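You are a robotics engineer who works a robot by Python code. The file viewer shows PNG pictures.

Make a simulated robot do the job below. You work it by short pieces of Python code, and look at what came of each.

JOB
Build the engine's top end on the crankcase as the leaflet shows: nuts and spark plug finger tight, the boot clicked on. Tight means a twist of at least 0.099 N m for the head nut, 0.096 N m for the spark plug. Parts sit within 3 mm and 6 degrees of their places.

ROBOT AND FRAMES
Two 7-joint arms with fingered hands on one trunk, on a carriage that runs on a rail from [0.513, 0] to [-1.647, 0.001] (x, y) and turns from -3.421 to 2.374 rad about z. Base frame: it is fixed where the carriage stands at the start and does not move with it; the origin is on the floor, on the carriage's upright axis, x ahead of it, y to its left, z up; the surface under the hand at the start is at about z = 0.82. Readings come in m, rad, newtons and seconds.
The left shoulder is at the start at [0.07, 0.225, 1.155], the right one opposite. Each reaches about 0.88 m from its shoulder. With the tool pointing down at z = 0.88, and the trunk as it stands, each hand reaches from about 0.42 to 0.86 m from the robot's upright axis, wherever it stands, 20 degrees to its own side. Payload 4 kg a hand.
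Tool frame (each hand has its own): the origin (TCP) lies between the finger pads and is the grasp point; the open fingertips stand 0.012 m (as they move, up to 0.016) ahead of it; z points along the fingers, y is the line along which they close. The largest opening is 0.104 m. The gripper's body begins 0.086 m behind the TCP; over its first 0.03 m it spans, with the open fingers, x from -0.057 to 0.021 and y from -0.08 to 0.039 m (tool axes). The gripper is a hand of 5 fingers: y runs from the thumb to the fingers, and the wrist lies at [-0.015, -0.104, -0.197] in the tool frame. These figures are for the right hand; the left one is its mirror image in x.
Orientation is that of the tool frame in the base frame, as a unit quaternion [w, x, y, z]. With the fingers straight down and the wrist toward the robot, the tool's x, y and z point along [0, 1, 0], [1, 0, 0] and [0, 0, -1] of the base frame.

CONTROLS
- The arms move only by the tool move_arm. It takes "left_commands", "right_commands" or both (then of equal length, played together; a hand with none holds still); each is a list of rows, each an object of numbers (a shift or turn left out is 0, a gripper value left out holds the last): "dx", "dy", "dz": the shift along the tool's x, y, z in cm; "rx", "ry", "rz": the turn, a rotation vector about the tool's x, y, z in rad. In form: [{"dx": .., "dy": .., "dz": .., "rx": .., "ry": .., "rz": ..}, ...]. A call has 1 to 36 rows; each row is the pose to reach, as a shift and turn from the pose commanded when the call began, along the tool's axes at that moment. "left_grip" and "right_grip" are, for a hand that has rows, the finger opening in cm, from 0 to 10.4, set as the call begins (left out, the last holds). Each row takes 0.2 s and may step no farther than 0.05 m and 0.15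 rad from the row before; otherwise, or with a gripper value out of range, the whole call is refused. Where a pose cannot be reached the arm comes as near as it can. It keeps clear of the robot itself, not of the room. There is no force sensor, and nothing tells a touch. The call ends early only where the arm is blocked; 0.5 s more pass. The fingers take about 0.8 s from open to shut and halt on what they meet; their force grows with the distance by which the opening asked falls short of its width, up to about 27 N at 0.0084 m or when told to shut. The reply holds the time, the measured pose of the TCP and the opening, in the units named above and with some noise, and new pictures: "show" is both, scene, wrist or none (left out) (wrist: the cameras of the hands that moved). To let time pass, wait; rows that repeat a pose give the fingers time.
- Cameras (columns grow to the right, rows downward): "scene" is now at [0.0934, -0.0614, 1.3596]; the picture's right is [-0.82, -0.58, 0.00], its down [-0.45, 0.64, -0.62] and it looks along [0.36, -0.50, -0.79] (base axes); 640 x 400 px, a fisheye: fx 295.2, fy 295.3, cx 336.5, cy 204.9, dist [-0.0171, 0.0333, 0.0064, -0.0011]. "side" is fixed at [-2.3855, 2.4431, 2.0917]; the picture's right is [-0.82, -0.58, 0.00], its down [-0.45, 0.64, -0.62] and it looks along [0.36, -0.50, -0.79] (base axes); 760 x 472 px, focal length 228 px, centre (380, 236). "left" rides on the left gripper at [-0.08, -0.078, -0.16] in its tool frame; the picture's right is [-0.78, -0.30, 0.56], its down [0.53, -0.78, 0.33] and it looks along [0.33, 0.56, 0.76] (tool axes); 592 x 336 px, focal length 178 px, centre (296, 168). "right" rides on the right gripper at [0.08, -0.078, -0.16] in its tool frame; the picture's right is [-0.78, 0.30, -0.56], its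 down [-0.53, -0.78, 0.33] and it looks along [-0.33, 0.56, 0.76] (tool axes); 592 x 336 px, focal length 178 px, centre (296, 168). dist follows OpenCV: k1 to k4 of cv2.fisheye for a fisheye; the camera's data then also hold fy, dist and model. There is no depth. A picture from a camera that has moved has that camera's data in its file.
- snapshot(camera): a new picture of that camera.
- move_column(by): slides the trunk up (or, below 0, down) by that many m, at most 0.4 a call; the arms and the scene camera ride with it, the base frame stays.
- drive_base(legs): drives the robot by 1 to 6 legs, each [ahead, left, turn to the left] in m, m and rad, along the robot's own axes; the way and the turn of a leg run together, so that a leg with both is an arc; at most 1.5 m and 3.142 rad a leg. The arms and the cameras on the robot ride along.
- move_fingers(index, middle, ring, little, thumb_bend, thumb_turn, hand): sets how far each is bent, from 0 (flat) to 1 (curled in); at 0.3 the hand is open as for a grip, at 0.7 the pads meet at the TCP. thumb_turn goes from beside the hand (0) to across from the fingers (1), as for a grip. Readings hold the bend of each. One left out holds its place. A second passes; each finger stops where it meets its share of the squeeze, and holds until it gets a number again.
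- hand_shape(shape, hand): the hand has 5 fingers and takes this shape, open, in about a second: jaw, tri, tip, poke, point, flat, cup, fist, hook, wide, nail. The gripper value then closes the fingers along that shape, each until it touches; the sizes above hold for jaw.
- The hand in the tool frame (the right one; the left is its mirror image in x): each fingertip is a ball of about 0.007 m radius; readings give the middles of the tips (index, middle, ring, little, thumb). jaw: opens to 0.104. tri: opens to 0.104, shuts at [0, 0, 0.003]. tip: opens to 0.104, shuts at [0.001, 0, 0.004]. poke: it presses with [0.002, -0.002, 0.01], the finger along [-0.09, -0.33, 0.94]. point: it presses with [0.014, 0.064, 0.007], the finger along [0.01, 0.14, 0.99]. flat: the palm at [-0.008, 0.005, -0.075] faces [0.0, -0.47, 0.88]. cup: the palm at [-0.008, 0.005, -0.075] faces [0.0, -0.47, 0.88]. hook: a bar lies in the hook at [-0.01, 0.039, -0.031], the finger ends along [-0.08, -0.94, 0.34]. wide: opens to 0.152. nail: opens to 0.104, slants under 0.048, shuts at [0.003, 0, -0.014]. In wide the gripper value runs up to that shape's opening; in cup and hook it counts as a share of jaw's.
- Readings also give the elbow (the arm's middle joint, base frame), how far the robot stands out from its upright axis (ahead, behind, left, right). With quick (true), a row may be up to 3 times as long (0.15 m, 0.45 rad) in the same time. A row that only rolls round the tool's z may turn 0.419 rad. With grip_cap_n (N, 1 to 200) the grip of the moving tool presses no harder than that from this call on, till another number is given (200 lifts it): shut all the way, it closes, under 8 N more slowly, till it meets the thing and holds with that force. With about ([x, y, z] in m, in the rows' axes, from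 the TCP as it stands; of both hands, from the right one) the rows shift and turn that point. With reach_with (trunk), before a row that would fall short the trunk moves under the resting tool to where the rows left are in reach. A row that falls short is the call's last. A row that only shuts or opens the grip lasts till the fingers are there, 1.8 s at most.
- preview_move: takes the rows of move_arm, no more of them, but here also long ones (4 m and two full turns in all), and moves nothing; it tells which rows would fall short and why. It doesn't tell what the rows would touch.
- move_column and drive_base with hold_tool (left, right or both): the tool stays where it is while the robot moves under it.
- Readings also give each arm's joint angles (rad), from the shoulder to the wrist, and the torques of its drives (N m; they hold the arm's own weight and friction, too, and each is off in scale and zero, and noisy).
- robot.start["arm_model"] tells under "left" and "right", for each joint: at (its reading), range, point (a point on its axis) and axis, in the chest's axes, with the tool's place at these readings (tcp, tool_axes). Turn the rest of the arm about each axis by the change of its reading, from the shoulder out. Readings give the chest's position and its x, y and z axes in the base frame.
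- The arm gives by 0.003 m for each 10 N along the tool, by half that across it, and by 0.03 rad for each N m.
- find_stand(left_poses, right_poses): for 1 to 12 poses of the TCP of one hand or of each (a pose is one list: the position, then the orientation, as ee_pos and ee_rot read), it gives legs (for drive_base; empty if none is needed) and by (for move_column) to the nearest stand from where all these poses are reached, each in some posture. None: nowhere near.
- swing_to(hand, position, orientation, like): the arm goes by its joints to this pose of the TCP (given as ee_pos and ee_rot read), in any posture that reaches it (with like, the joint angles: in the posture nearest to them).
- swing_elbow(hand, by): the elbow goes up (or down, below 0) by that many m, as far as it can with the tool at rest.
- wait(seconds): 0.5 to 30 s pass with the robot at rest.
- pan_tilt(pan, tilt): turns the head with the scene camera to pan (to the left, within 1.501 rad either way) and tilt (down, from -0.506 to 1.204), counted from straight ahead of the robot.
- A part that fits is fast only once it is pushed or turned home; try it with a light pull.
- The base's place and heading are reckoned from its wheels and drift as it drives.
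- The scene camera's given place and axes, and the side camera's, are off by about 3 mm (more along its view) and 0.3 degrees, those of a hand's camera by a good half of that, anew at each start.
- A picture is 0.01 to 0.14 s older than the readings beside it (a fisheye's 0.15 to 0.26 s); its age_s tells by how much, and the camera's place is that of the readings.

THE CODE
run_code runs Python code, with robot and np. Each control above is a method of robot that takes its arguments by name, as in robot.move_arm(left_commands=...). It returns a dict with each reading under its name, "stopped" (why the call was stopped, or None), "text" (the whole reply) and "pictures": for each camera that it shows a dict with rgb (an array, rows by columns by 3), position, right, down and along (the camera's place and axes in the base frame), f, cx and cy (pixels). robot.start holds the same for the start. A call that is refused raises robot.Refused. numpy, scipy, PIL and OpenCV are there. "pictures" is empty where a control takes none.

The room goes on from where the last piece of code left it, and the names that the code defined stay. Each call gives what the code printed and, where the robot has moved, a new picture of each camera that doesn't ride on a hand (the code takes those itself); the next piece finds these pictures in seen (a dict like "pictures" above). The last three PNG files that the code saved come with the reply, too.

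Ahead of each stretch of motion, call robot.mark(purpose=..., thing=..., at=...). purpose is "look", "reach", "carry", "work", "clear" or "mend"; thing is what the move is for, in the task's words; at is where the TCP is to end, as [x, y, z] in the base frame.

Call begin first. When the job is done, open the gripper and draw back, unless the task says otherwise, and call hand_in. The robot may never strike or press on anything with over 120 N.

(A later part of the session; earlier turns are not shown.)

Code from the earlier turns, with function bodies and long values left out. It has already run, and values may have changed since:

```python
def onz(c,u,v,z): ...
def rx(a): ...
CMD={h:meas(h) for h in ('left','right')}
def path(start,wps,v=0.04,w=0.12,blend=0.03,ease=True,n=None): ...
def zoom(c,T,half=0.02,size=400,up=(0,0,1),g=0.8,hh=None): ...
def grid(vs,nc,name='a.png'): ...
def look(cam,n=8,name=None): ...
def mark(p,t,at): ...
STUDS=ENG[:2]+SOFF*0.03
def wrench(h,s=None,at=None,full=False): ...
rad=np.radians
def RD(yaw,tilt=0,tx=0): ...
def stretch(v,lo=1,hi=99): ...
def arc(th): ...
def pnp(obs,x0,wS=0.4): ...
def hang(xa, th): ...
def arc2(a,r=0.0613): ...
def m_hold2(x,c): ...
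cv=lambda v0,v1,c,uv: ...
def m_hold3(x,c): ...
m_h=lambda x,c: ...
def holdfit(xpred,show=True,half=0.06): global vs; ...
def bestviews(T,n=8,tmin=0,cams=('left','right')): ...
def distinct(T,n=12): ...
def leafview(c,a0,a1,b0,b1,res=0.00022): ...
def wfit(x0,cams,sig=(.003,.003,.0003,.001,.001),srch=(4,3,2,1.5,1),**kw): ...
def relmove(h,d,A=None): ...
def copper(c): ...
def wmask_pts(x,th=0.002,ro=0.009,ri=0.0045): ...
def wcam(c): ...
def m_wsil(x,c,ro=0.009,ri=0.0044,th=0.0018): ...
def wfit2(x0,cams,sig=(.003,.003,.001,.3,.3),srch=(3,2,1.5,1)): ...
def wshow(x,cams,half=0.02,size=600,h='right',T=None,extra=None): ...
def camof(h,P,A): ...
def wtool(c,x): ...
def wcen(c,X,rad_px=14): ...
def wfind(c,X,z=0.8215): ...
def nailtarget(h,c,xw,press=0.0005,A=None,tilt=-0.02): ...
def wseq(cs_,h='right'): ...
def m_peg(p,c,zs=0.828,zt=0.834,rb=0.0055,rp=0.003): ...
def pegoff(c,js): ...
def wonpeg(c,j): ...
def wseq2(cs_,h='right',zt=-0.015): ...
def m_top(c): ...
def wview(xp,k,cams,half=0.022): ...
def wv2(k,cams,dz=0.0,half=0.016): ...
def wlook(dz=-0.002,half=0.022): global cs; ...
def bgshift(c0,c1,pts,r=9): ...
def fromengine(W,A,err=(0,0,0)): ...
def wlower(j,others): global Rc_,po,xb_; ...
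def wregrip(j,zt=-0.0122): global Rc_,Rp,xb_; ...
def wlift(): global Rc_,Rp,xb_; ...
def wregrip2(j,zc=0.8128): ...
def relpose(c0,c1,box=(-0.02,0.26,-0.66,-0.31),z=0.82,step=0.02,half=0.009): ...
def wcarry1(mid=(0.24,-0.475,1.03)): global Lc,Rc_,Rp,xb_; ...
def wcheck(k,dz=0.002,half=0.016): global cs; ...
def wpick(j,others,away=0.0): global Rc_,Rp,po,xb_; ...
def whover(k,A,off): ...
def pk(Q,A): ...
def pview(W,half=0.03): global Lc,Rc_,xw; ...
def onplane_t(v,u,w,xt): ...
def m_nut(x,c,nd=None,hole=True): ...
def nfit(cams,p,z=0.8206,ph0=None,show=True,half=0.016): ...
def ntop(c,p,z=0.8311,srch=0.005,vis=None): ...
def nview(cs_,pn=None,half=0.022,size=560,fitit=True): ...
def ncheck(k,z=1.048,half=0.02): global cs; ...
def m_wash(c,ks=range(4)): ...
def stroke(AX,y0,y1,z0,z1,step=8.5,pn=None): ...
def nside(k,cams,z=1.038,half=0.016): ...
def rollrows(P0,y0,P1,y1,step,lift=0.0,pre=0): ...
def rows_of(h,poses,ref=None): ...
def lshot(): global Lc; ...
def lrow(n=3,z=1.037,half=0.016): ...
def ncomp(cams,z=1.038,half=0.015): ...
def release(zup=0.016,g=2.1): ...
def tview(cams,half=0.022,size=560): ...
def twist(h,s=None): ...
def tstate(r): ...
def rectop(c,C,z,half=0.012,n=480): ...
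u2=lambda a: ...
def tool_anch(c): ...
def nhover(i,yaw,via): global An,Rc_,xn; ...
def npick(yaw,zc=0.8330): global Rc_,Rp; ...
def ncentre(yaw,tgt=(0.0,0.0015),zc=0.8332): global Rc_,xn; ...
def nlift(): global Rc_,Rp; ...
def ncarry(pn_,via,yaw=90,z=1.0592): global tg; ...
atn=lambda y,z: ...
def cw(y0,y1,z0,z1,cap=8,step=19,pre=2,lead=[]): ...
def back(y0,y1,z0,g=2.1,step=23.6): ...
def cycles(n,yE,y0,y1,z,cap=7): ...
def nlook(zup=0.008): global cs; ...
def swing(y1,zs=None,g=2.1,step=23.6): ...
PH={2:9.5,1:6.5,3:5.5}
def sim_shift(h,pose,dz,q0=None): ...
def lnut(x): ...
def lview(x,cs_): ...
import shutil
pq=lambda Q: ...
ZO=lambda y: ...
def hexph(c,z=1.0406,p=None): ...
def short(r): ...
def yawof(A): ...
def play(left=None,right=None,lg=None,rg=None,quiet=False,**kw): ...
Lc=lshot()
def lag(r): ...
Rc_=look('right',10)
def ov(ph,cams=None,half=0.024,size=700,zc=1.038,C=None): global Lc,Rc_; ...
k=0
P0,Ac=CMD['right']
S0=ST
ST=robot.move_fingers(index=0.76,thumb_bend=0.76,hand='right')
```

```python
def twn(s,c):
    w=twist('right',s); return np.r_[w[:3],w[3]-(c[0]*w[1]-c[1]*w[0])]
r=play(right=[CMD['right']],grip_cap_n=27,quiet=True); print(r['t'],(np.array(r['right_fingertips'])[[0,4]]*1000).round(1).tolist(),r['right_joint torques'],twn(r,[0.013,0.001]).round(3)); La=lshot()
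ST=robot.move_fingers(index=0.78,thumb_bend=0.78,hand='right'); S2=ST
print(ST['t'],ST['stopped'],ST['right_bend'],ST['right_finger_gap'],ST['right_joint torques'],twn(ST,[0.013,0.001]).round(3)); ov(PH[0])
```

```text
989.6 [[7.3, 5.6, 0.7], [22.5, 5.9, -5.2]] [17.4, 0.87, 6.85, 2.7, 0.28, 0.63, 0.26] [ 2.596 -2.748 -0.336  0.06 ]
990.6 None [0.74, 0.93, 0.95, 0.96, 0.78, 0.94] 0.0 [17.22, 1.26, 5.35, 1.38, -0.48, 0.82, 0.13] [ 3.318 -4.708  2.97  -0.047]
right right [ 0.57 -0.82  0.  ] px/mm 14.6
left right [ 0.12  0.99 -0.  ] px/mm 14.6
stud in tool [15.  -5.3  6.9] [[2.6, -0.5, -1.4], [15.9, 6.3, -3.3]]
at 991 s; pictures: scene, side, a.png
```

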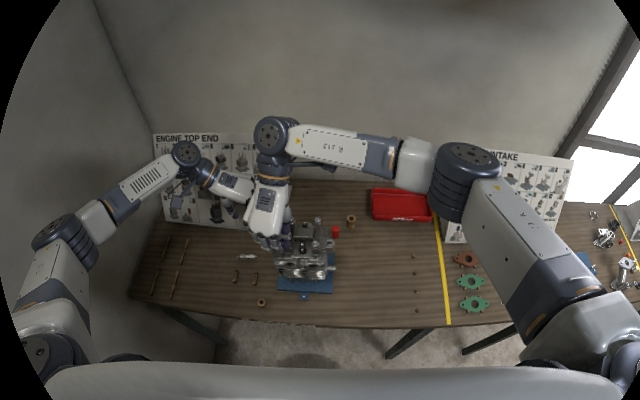

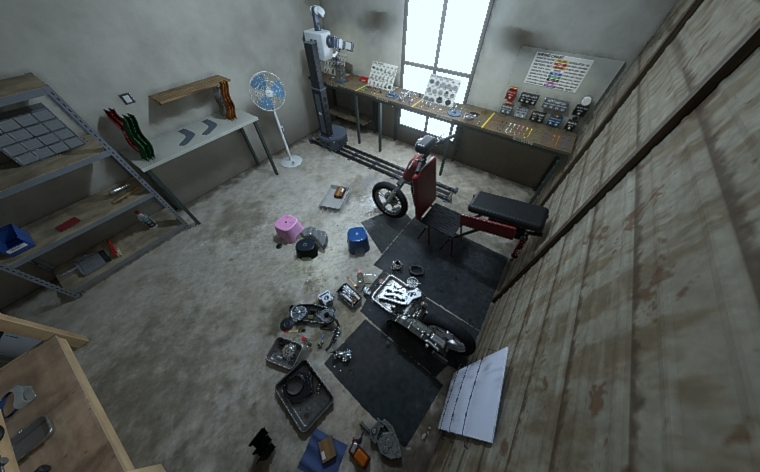

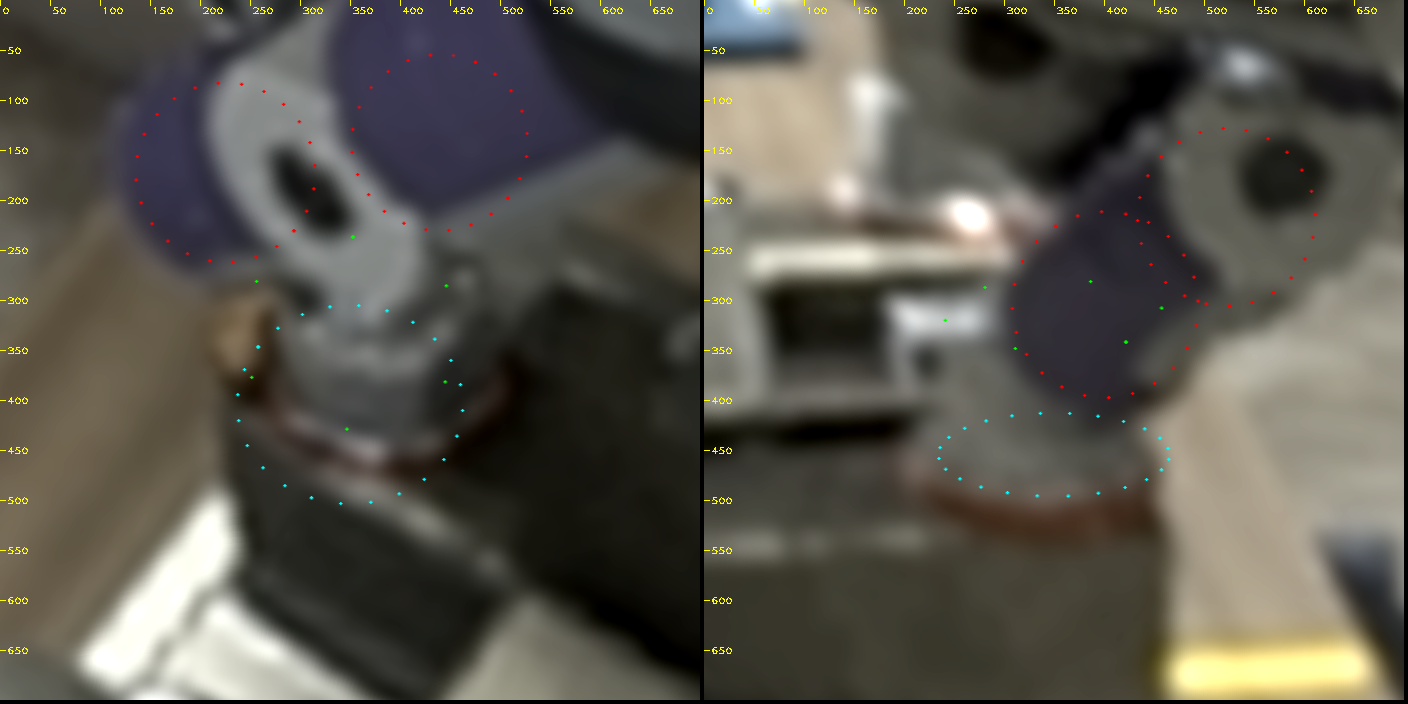

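```python
P0,Ac=CMD['right']; mark('clear','head nut',P0+[0,0,0.014]); r=play(right=[(P0+[0,0,0.006],Ac),(P0+[0,0,0.014],Ac)],quiet=True)
ST=robot.move_fingers(index=0.62,thumb_bend=0.62,hand='right'); print(ST['right_bend']); ov(PH[0]-20); shutil.copy('a.png','b.png')
grid([stretch(zoom(La,np.r_[STUDS[k],1.038],0.024,500),0.5,99.3),rectop(Rc_,STUDS[k]+[0.001,0.002],1.0406,half=0.014,n=500)],2,'a.png')
```

```text
[0.62, 0.93, 0.95, 0.96, 0.62, 0.93]
right right [ 0.56 -0.83  0.  ] px/mm 14.6
left right [ 0.13  0.99 -0.  ] px/mm 14.6
stud in tool [12.2 -2.2 20.9] [[5.7, 16.9, 3.9], [15.1, -20.5, 3.0]]
at 993 s; pictures: scene, side, b.png, a.png
```

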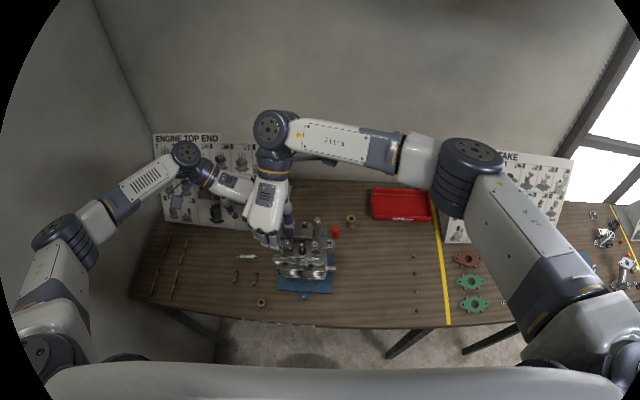

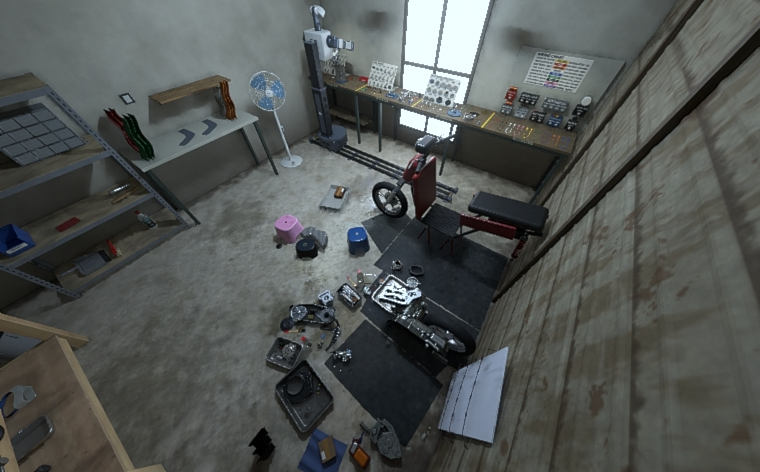

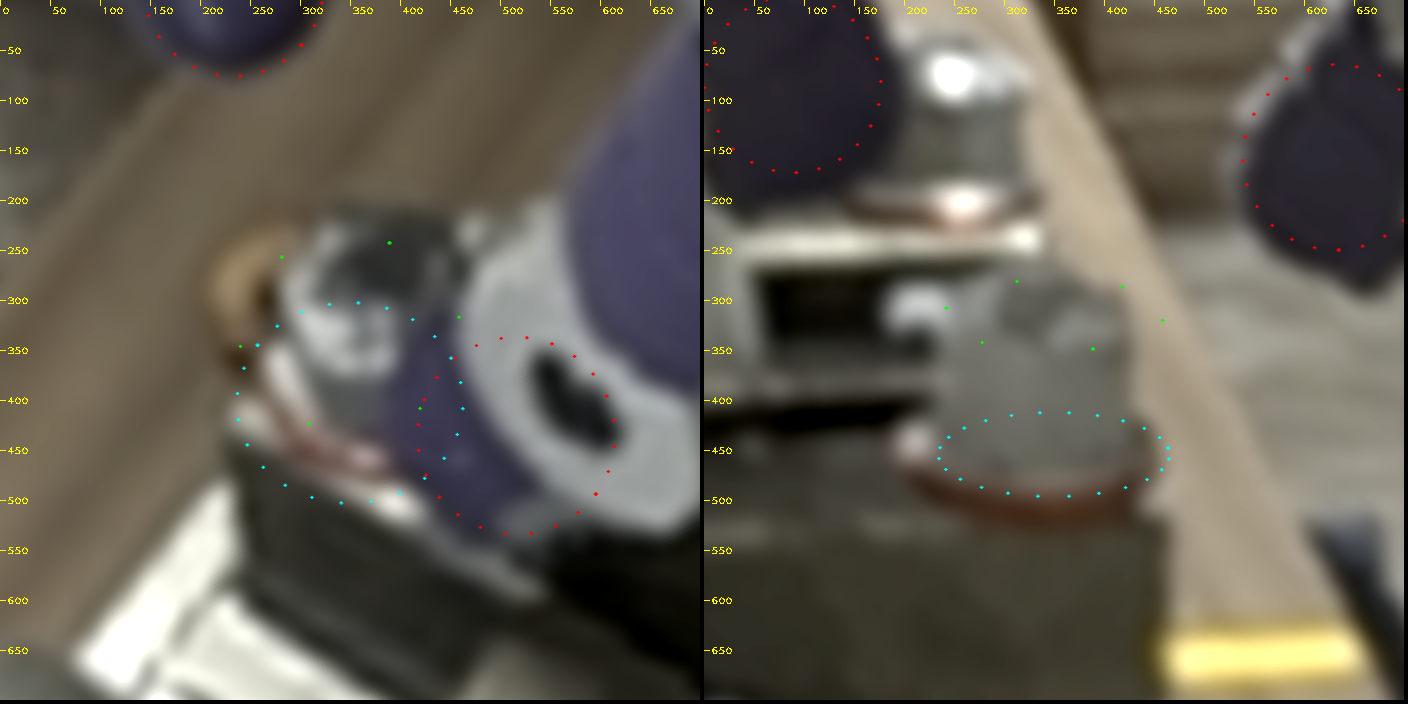

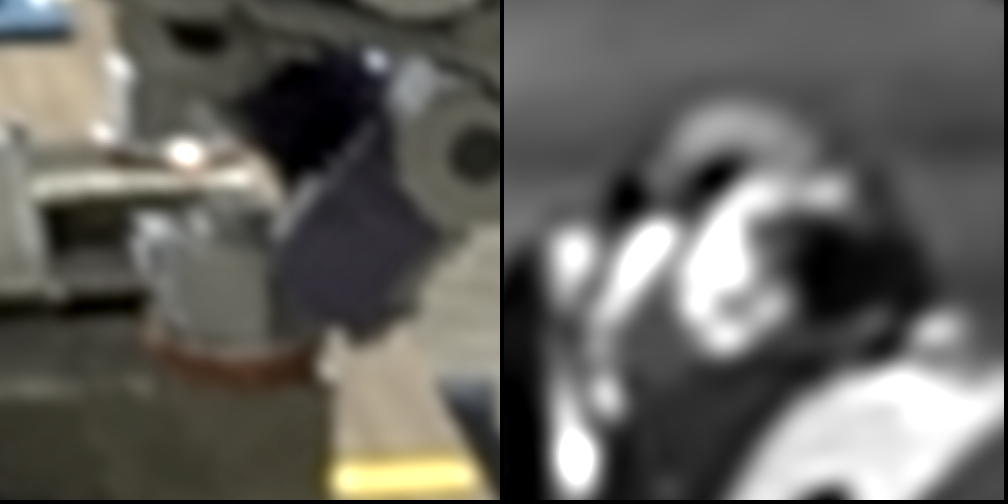

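```python
P0,Ac=CMD['right']; AX=P0+Ac@np.array([0.010,-0.0026,0]); print(AX); PH[0]=-3.0
ST=robot.move_fingers(index=0.58,thumb_bend=0.5,thumb_turn=1.0,hand='right')
PN=np.array([0.0118,0.005,0]); yw=102
mark('reach','head nut',atn(yw,1.043)[0]); r=play(right=path(CMD['right'],[atn(yw-4,1.053),atn(yw,1.0435)],0.012,0.14,0.004)); S0=r; ov(PH[0]); Rb,Lb=Rc_,Lc
```

```text
[ 0.3871 -0.4211  1.0577]
t 995.0 stopped: None
  right [ 0.4007 -0.4225  1.0429] err [ 1.   1.1 -0.6] [-0.   0.3  0.3] gap 0.0429 F [-0.1 -0.4 -0.1] q [1.3, -0.21, -1.61, 0.94, -1.26, 1.79, 1.02]
right right [ 0.9  -0.43  0.  ] px/mm 14.6
left right [ 0.13  0.99 -0.  ] px/mm 14.6
stud in tool [15.5  6.5  5.4] [[5.8, 23.5, 3.6], [0.2, -33.7, 2.5]]
at 995 s; pictures: scene, side, a.png
```

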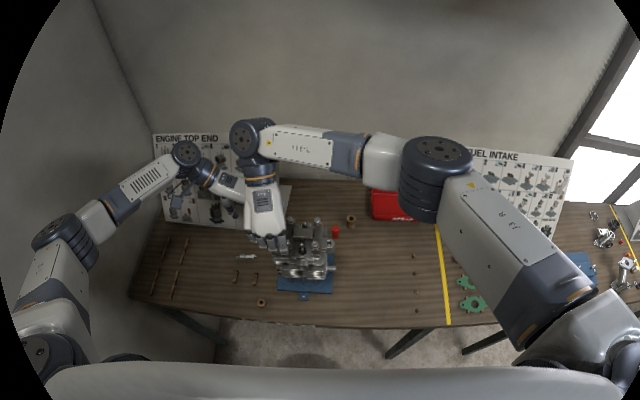

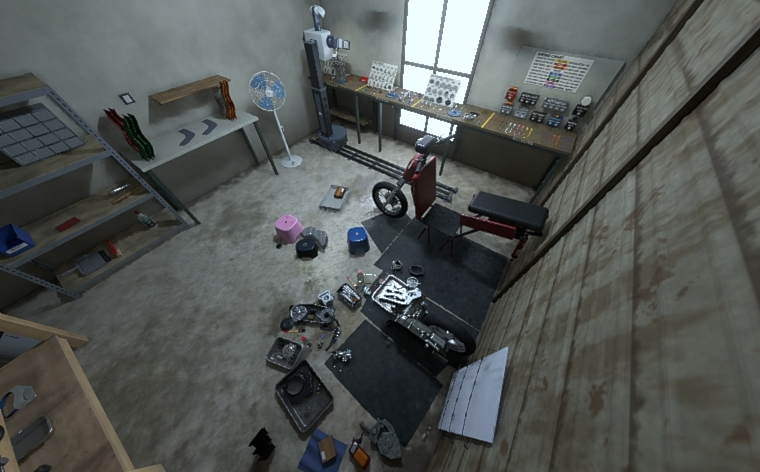

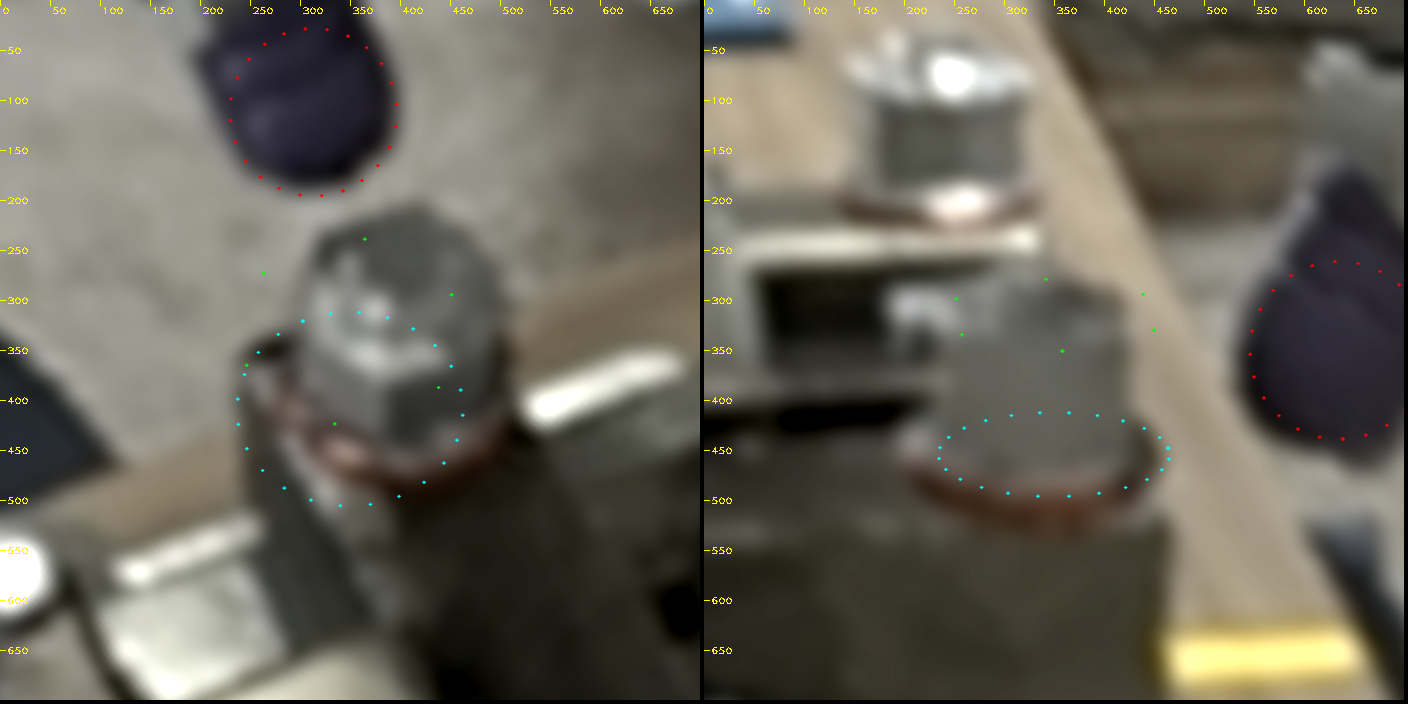

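```python
mark('work','head nut',CMD['right'][0])
ST=robot.move_fingers(index=0.70,hand='right'); S1=ST
print(ST['t'],ST['stopped'],ST['right_bend'],ST['right_joint torques'],twn(S0,[0.0118,0.005]).round(3),twn(ST,[0.0118,0.005]).round(3),ST['right_ee_pos']); ov(PH[0])
```

```text
996.3 None [0.63, 0.93, 0.95, 0.96, 0.55, 1.0] [17.51, -0.4, 5.91, 1.2, -0.38, 0.22, 0.11] [ 0.168 -0.414  0.11  -0.053] [ 1.343 -4.515  1.838  0.001] [0.4007, -0.4208, 1.0435]
right right [ 0.9  -0.43  0.  ] px/mm 14.6
left right [ 0.12  0.99 -0.  ] px/mm 14.6
stud in tool [16.2  4.5  6.9] [[6.1, 11.9, 5.4], [0.2, -33.7, 2.5]]
at 996 s; pictures: scene, side, a.png
```

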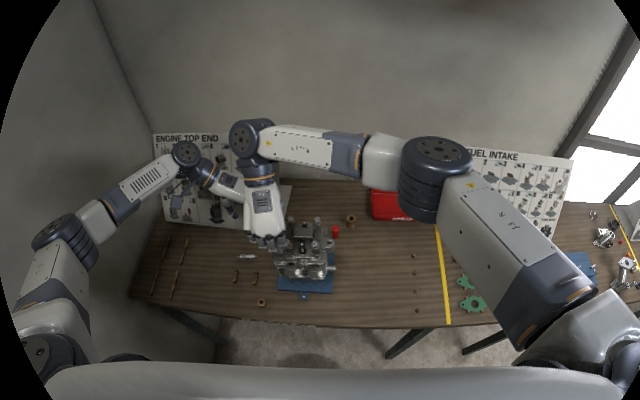

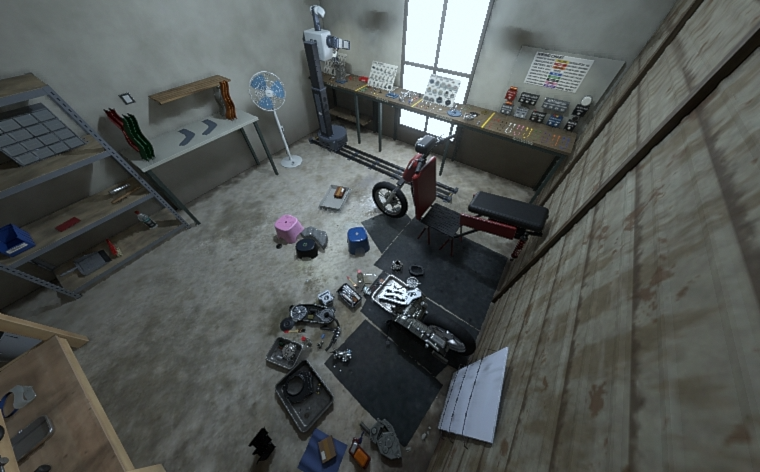

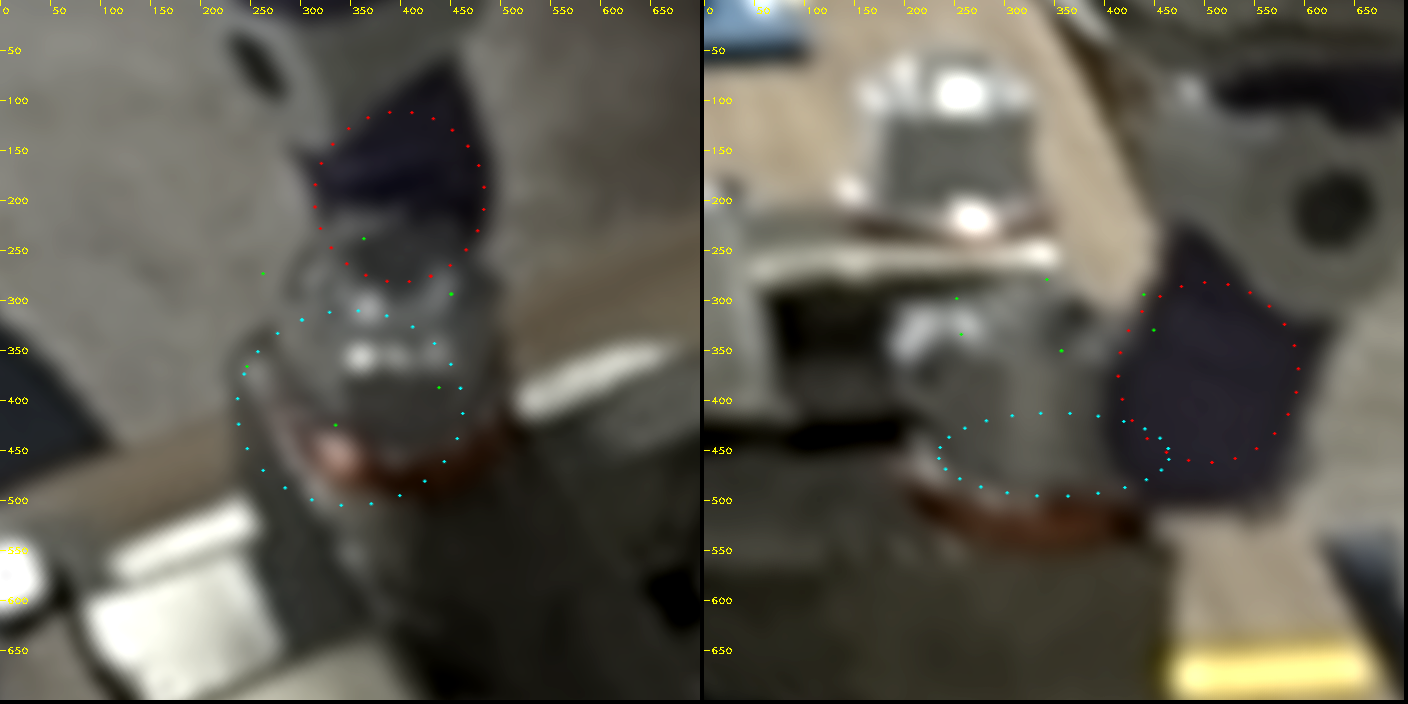

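```python
Rm=Rc_; ST=robot.move_fingers(index=0.58,hand='right'); print(twn(ST,[0.0118,0.005]).round(2)); Rc_=look('right',20); Lc=lshot()
def ctop(c,p0,z=1.0406,half=0.012,n=500,lo=2,hi=98):
    im=rectop(c,p0,z,half,n); return im
v=zoom(Rb,np.r_[STUDS[k],1.038],0.024,700); Cb=onz(v,398,292,1.0406); print(Cb)
ims=[]
for c in (Rb,Rm,Rc_):
    Pb,Ab=tool_anch(Rb); Pc,Acc=tool_anch(c); ims.append(rectop(c,Cb,1.0406,0.014,500))
grid(ims,3,'a.png')
grid([stretch(zoom(c,np.r_[STUDS[k],1.038],0.02,500),0.5,99.3) for c in (Rb,Rc_,Lb,Lc)],2,'b.png')
```

```text
[ 0.04 -0.06  0.63 -0.01]
[ 0.3911 -0.4182  1.0406]
at 998 s; pictures: scene, side, a.png, b.png
```

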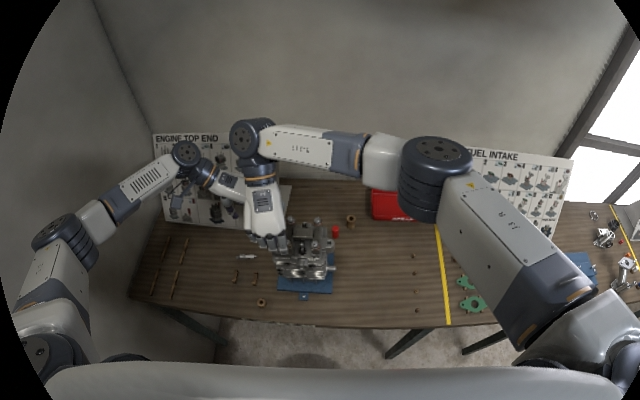

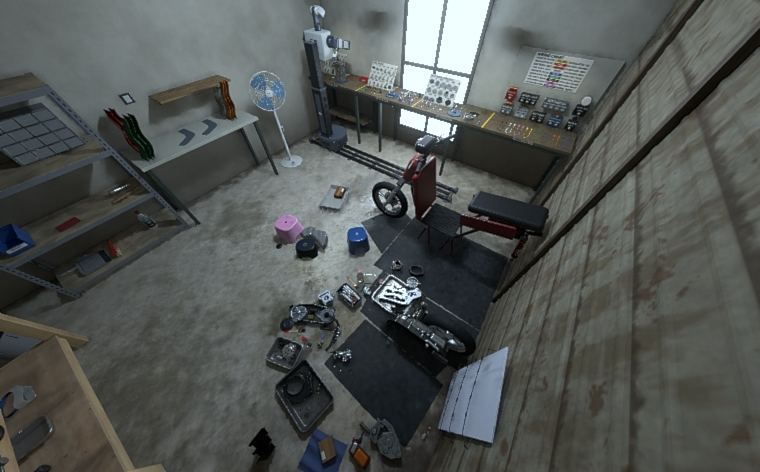

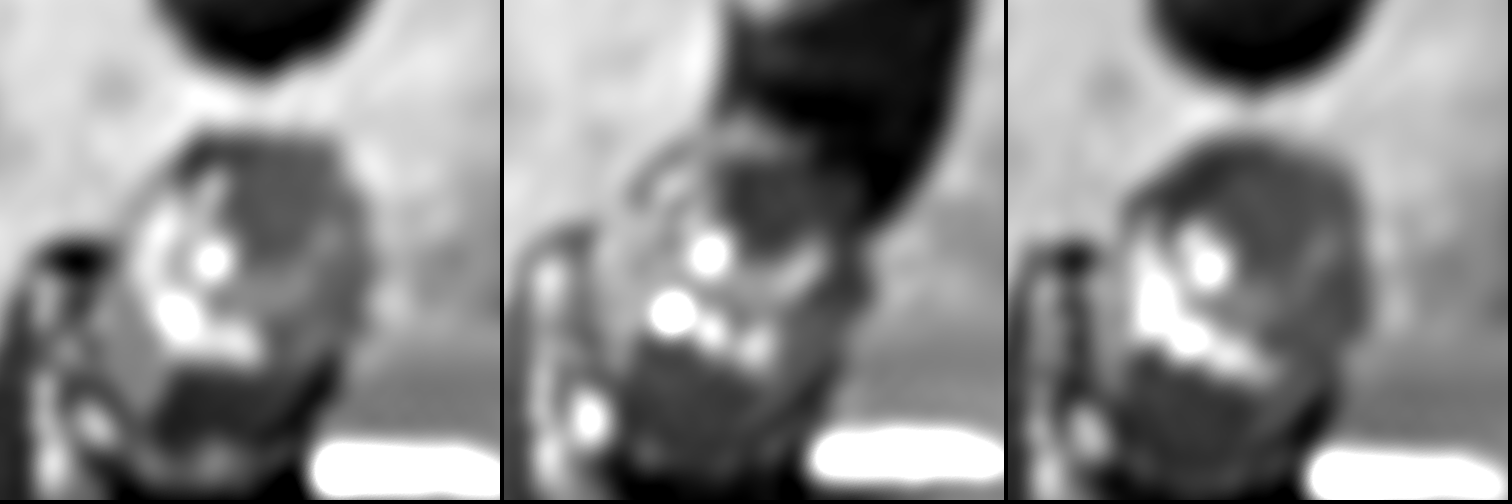

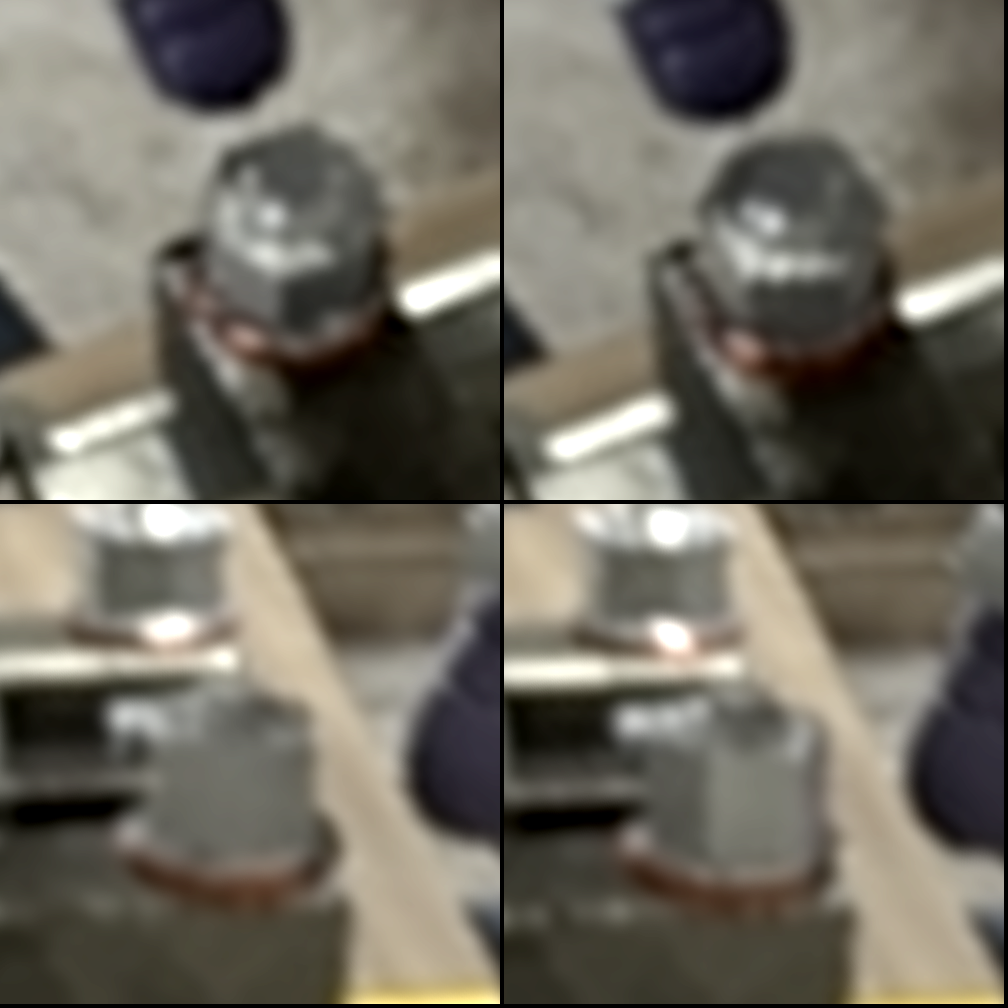

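```python
PN=np.array([0.0004,0.0,0]); AX=np.array([0.3874,-0.4205,1.045]); ZSW=1.049
P0,Ac=CMD['right']; mark('work','head nut',AX)
r=play(right=[(P0+[0,0,0.005],Ac),(P0+[0,0,0.012],Ac),(P0+[-0.005,0,0.014],RD(108)),atn(114,1.056)],rg=2.1); print(r['right_shape'],r['right_fingertips'][0],r['right_fingertips'][4])
r=play(right=[atn(y,1.054-0.001*i) for i,y in enumerate((128,148,168,181))]+[atn(185,1.049)],quiet=True); print(r['right_ee_pos'],r['right_fingertips'][0],r['right_fingertips'][4]); ov(35)
```

```text
t 998.8 stopped: None
  right [ 0.3895 -0.4194  1.055 ] err [ 1.7  0.9 -1. ] [-0.2  0.4  0.1] gap 0.021 F [-0.6 -0.3 -0.8] q [1.33, -0.22, -1.63, 0.99, -1.28, 1.87, 0.89]
tip [0.0008, 0.0103, 0.0016] [0.0006, -0.012, 0.001]
Traceback (most recent call last):
  File "code535", line 4, in <module>
    r=play(right=[atn(y,1.054-0.001*i) for i,y in enumerate((128,148,168,181))]+[atn(185,1.049)],quiet=True); print(r['right_ee_pos'],r['right_fingertips'][0],r['right_fingertips'][4]); ov(35)
  File "code515", line 3, in play
    r=_play(left=left,right=right,lg=lg,rg=rg,quiet=quiet,**kw)
  File "code9", line 50, in play
    r=robot.move_arm(**args); ST=r
Refused: row 1 steps farther than a row can; nothing moved
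at 999 s; pictures: scene, side
```

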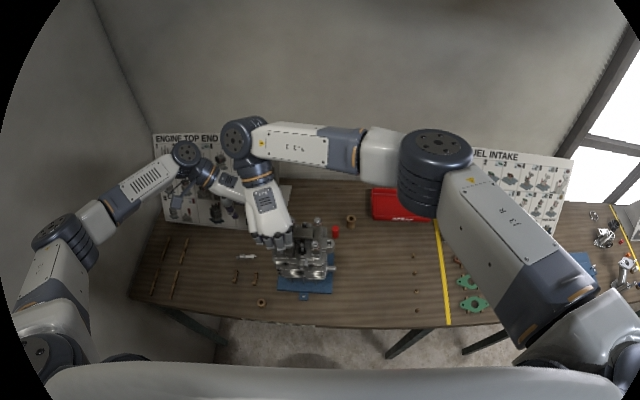

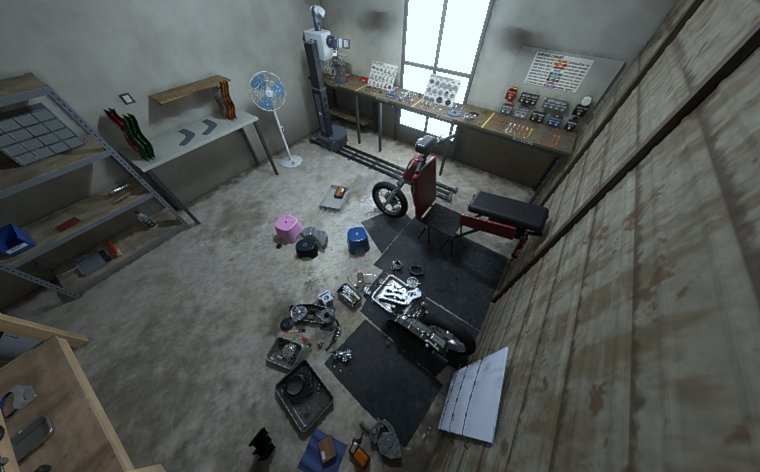

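```python
r=play(right=[atn(y,1.056) for y in (122,142,162,178,185)]); print(r['right_shape'],r['right_bend'],r['right_fingertips']); ov(35,zc=1.044)
```

```text
t 1000.4 stopped: None
  right [ 0.3885 -0.4194  1.0551] err [ 1.1  0.7 -0.9] [-0.1  0.4  0.4] gap 0.0179 F [-0.3 -0.3 -0.4] q [1.41, -0.3, -1.8, 1.24, -1.69, 2.01, -0.06]
tip [0.62, 0.93, 0.95, 0.96, 0.64, 1.0] [[0.0002, 0.0175, 0.004], [-0.0098, -0.0032, -0.0472], [-0.0249, -0.0069, -0.0561], [-0.0367, -0.0083, -0.0622], [-0.0006, -0.0183, 0.0025]]
right right [ 0.63  0.78 -0.  ] px/mm 14.6
left right [ 0.12  0.99 -0.  ] px/mm 14.6
stud in tool [ 1.3  3.5 18.9] [[0.2, 17.5, 4.0], [-0.6, -18.3, 2.5]]
at 1000 s; pictures: scene, side, a.png
```

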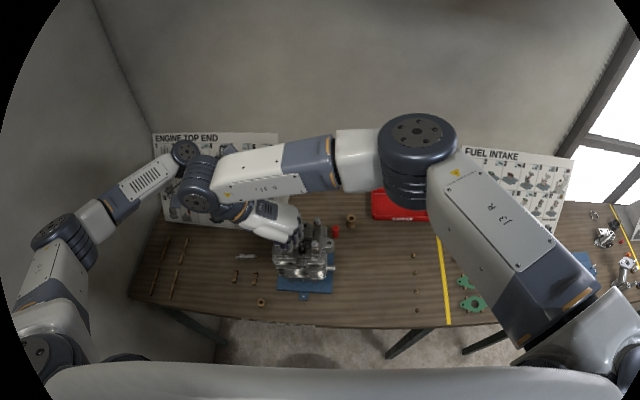

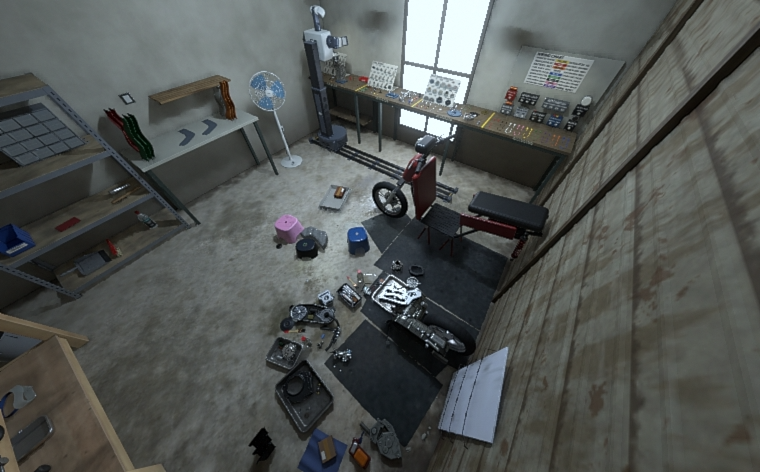

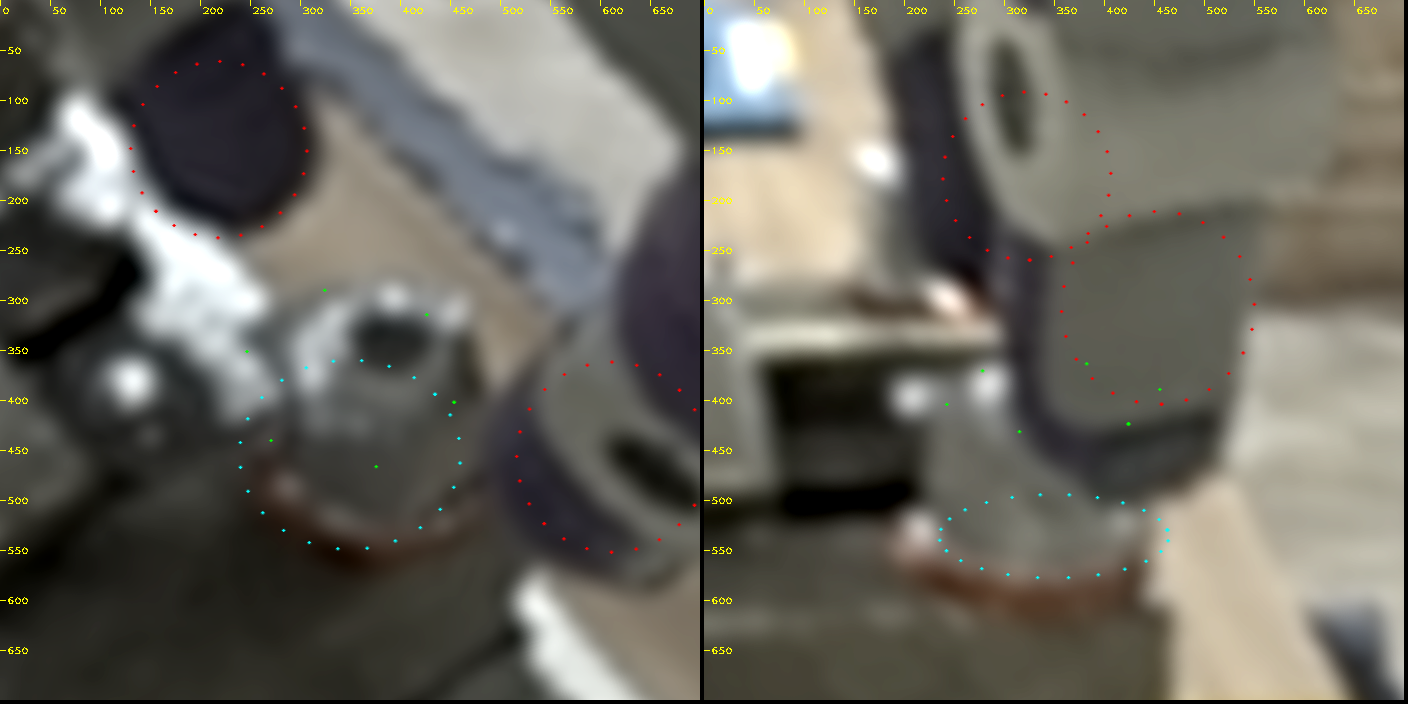

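```python
r=play(right=[atn(185,1.051),atn(185,1.0468)],quiet=True)
r=cw(185,35,1.0468,1.0452,cap=5,pre=3,step=19); Rm=look('right',10)
r=release(0.010); Rc_=look('right',16); lshot()
vs=[stretch(zoom(c,np.r_[STUDS[k],1.038],0.02,500),0.5,99.3) for c in (Rm,Rc_,Lc)]; grid(vs+[rectop(Rc_,STUDS[k]+[0.002,0],1.0406,0.014,500)],2,'a.png')
```

```text
1004.7 tips [[0.6, 9.5, 5.2], [-7.7, -1.8, -56.6], [-2.8, -12.9, 2.9]] F_t [3.2 0.1 0.2] twist -0.019 z 1.0447
at 1006 s; pictures: scene, side, a.png
```

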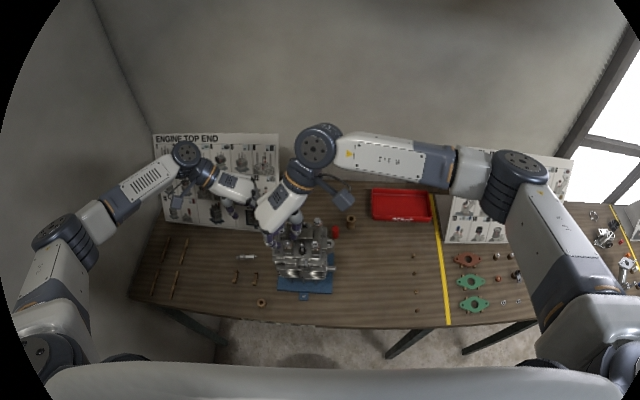

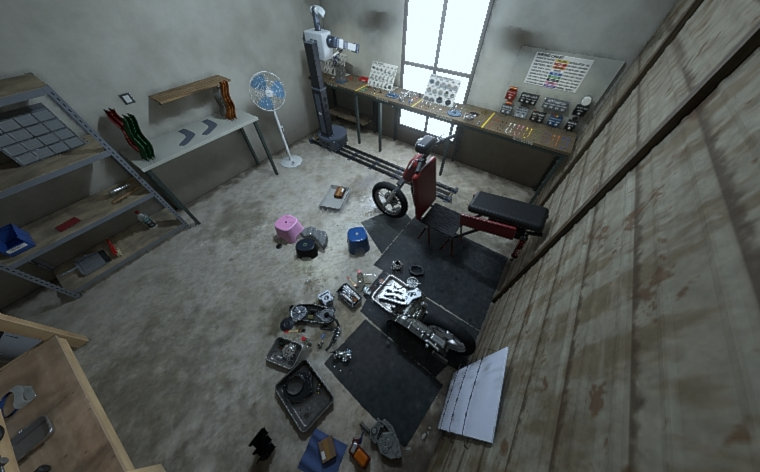

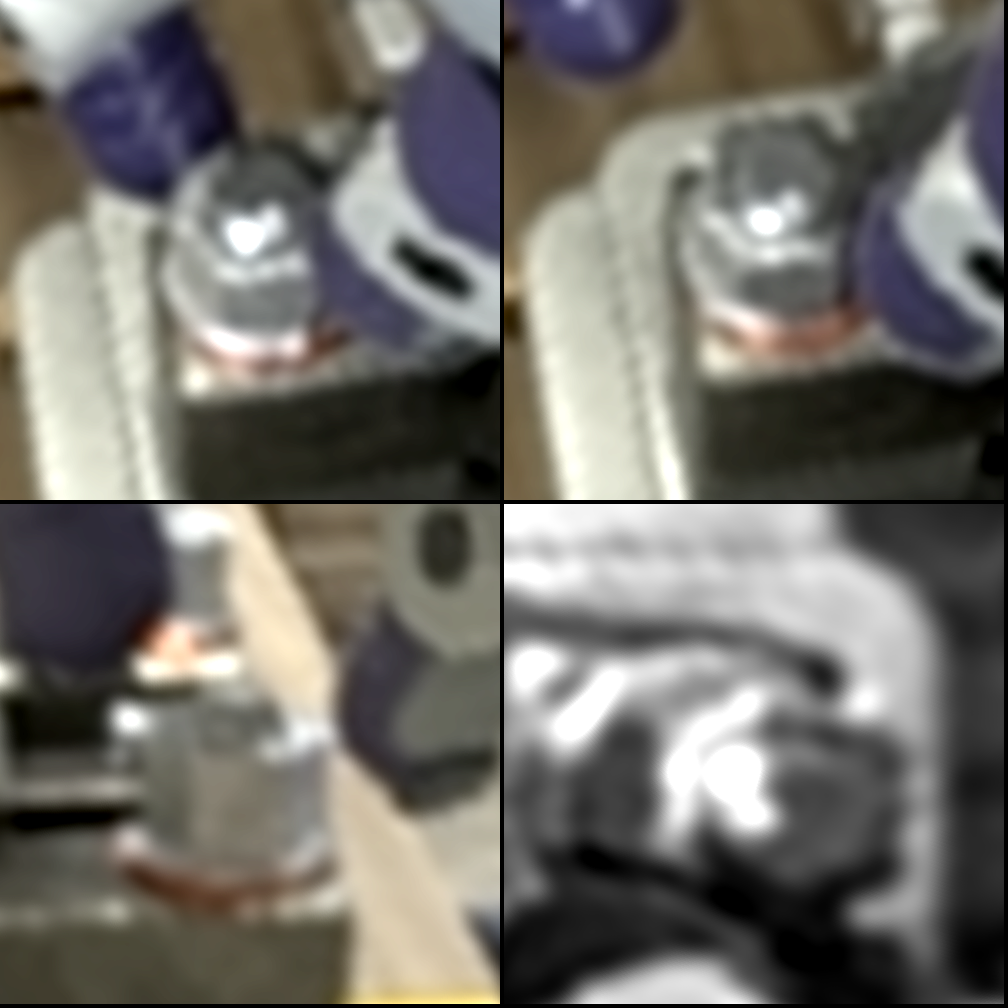

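```python
def hand_at(ax,pn,yaw,z): A=RD(yaw); return (np.r_[ax[:2],z]-A@np.r_[pn,0],A)
AXa=np.array([0.3877,-0.4216]); yw=61; P0,Ac=CMD['right']
mark('work','head nut',hand_at(AXa,[0.0058,0.012],yw,1.0445)[0])
pr=path(CMD['right'],[hand_at(AXa,[0.0058,0.002],yw-3,1.051),hand_at(AXa,[0.0058,0.002],yw,1.0448)],0.012,0.14,0.004)
r=play(right=pr,rg=3.2); S0=r; Rb=look('right',16); Lb=lshot(); print(twn(r,[0.0058,0.002]).round(2)); ov(23)
```

```text
t 1007.3 stopped: None
  right [ 0.3928 -0.426   1.0452] err [1.  0.2 0.4] [-0.1  0.3  0.4] gap 0.0338 F [ 0.5  0.5 -4.4] q [1.25, 0.05, -1.52, 1.25, -1.24, 1.42, 1.66]
[-0.23  0.78  4.33 -0.02]
right right [ 0.33 -0.94  0.  ] px/mm 14.6
left right [ 0.12  0.99 -0.  ] px/mm 14.6
stud in tool [8.  3.3 9.5] [[1.2, 23.4, 3.5], [0.7, -23.8, 3.4]]
at 1007 s; pictures: scene, side, a.png
```

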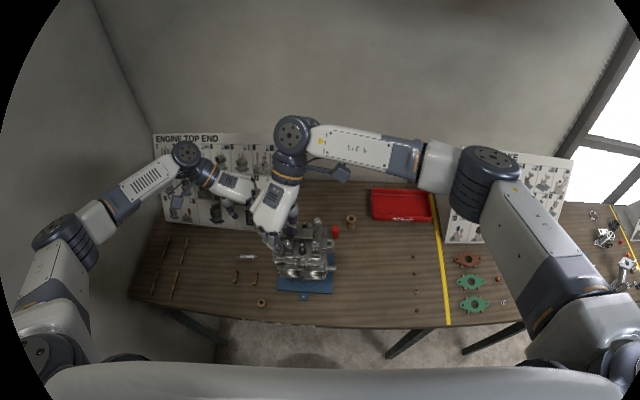

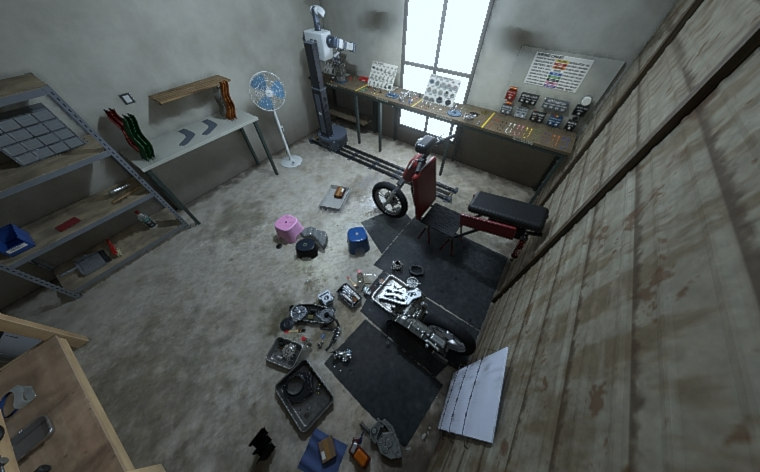

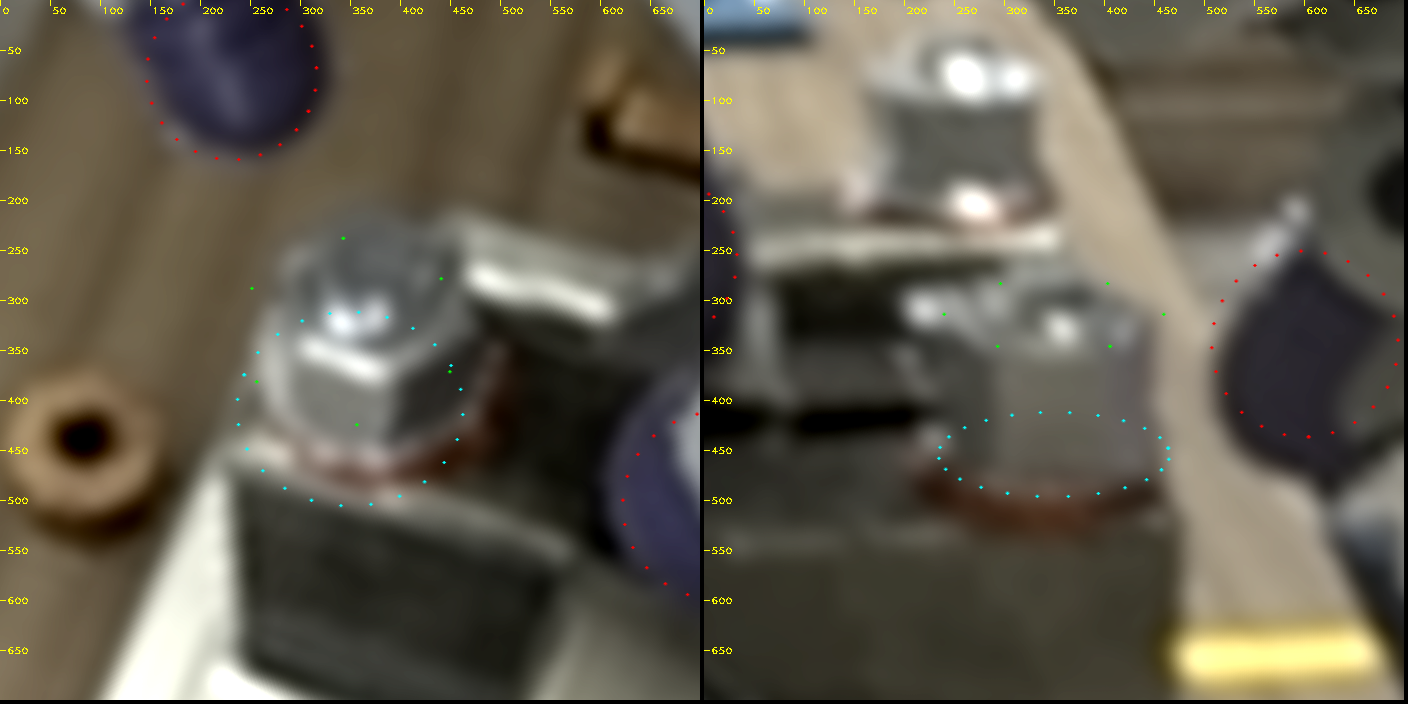

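```python
P0,Ac=CMD['right']; TI=np.array([0.0012,0.0234,0.0035]); B0=P0+Ac@TI; A8=Ac@rx(rad(8)); yv=Ac[:,1]; xv=Ac[:,0]
bp=lambda s,dz=0:(B0-xv*0.0007-yv*s+[0,0,dz]-A8@TI,A8)
r=play(right=[bp(0.002,-0.0005),bp(0.006,-0.0008),bp(0.011,-0.0008),bp(0.0155,-0.0008)]); print(twn(r,[0.006,0.012]).round(2),r['right_fingertips'][0]); ov(23)
```

```text
t 1008.6 stopped: None
  right [ 0.3876 -0.4368  1.0462] err [ 2.4  2.6 -1. ] [-0.1  0.6  0.3] gap 0.0345 F [-2.2 -2.6 -0.4] q [1.31, 0.05, -1.57, 1.3, -1.33, 1.39, 1.74]
[ 0.63 -3.23  0.85  0.01] [0.0005, 0.0253, 0.0036]
right right [ 0.26 -0.96  0.  ] px/mm 14.6
left right [ 0.12  0.99 -0.  ] px/mm 14.6
stud in tool [ 9.7 15.5  7.4] [[0.5, 25.3, 3.6], [0.7, -23.8, 3.4]]
at 1009 s; pictures: scene, side, a.png
```

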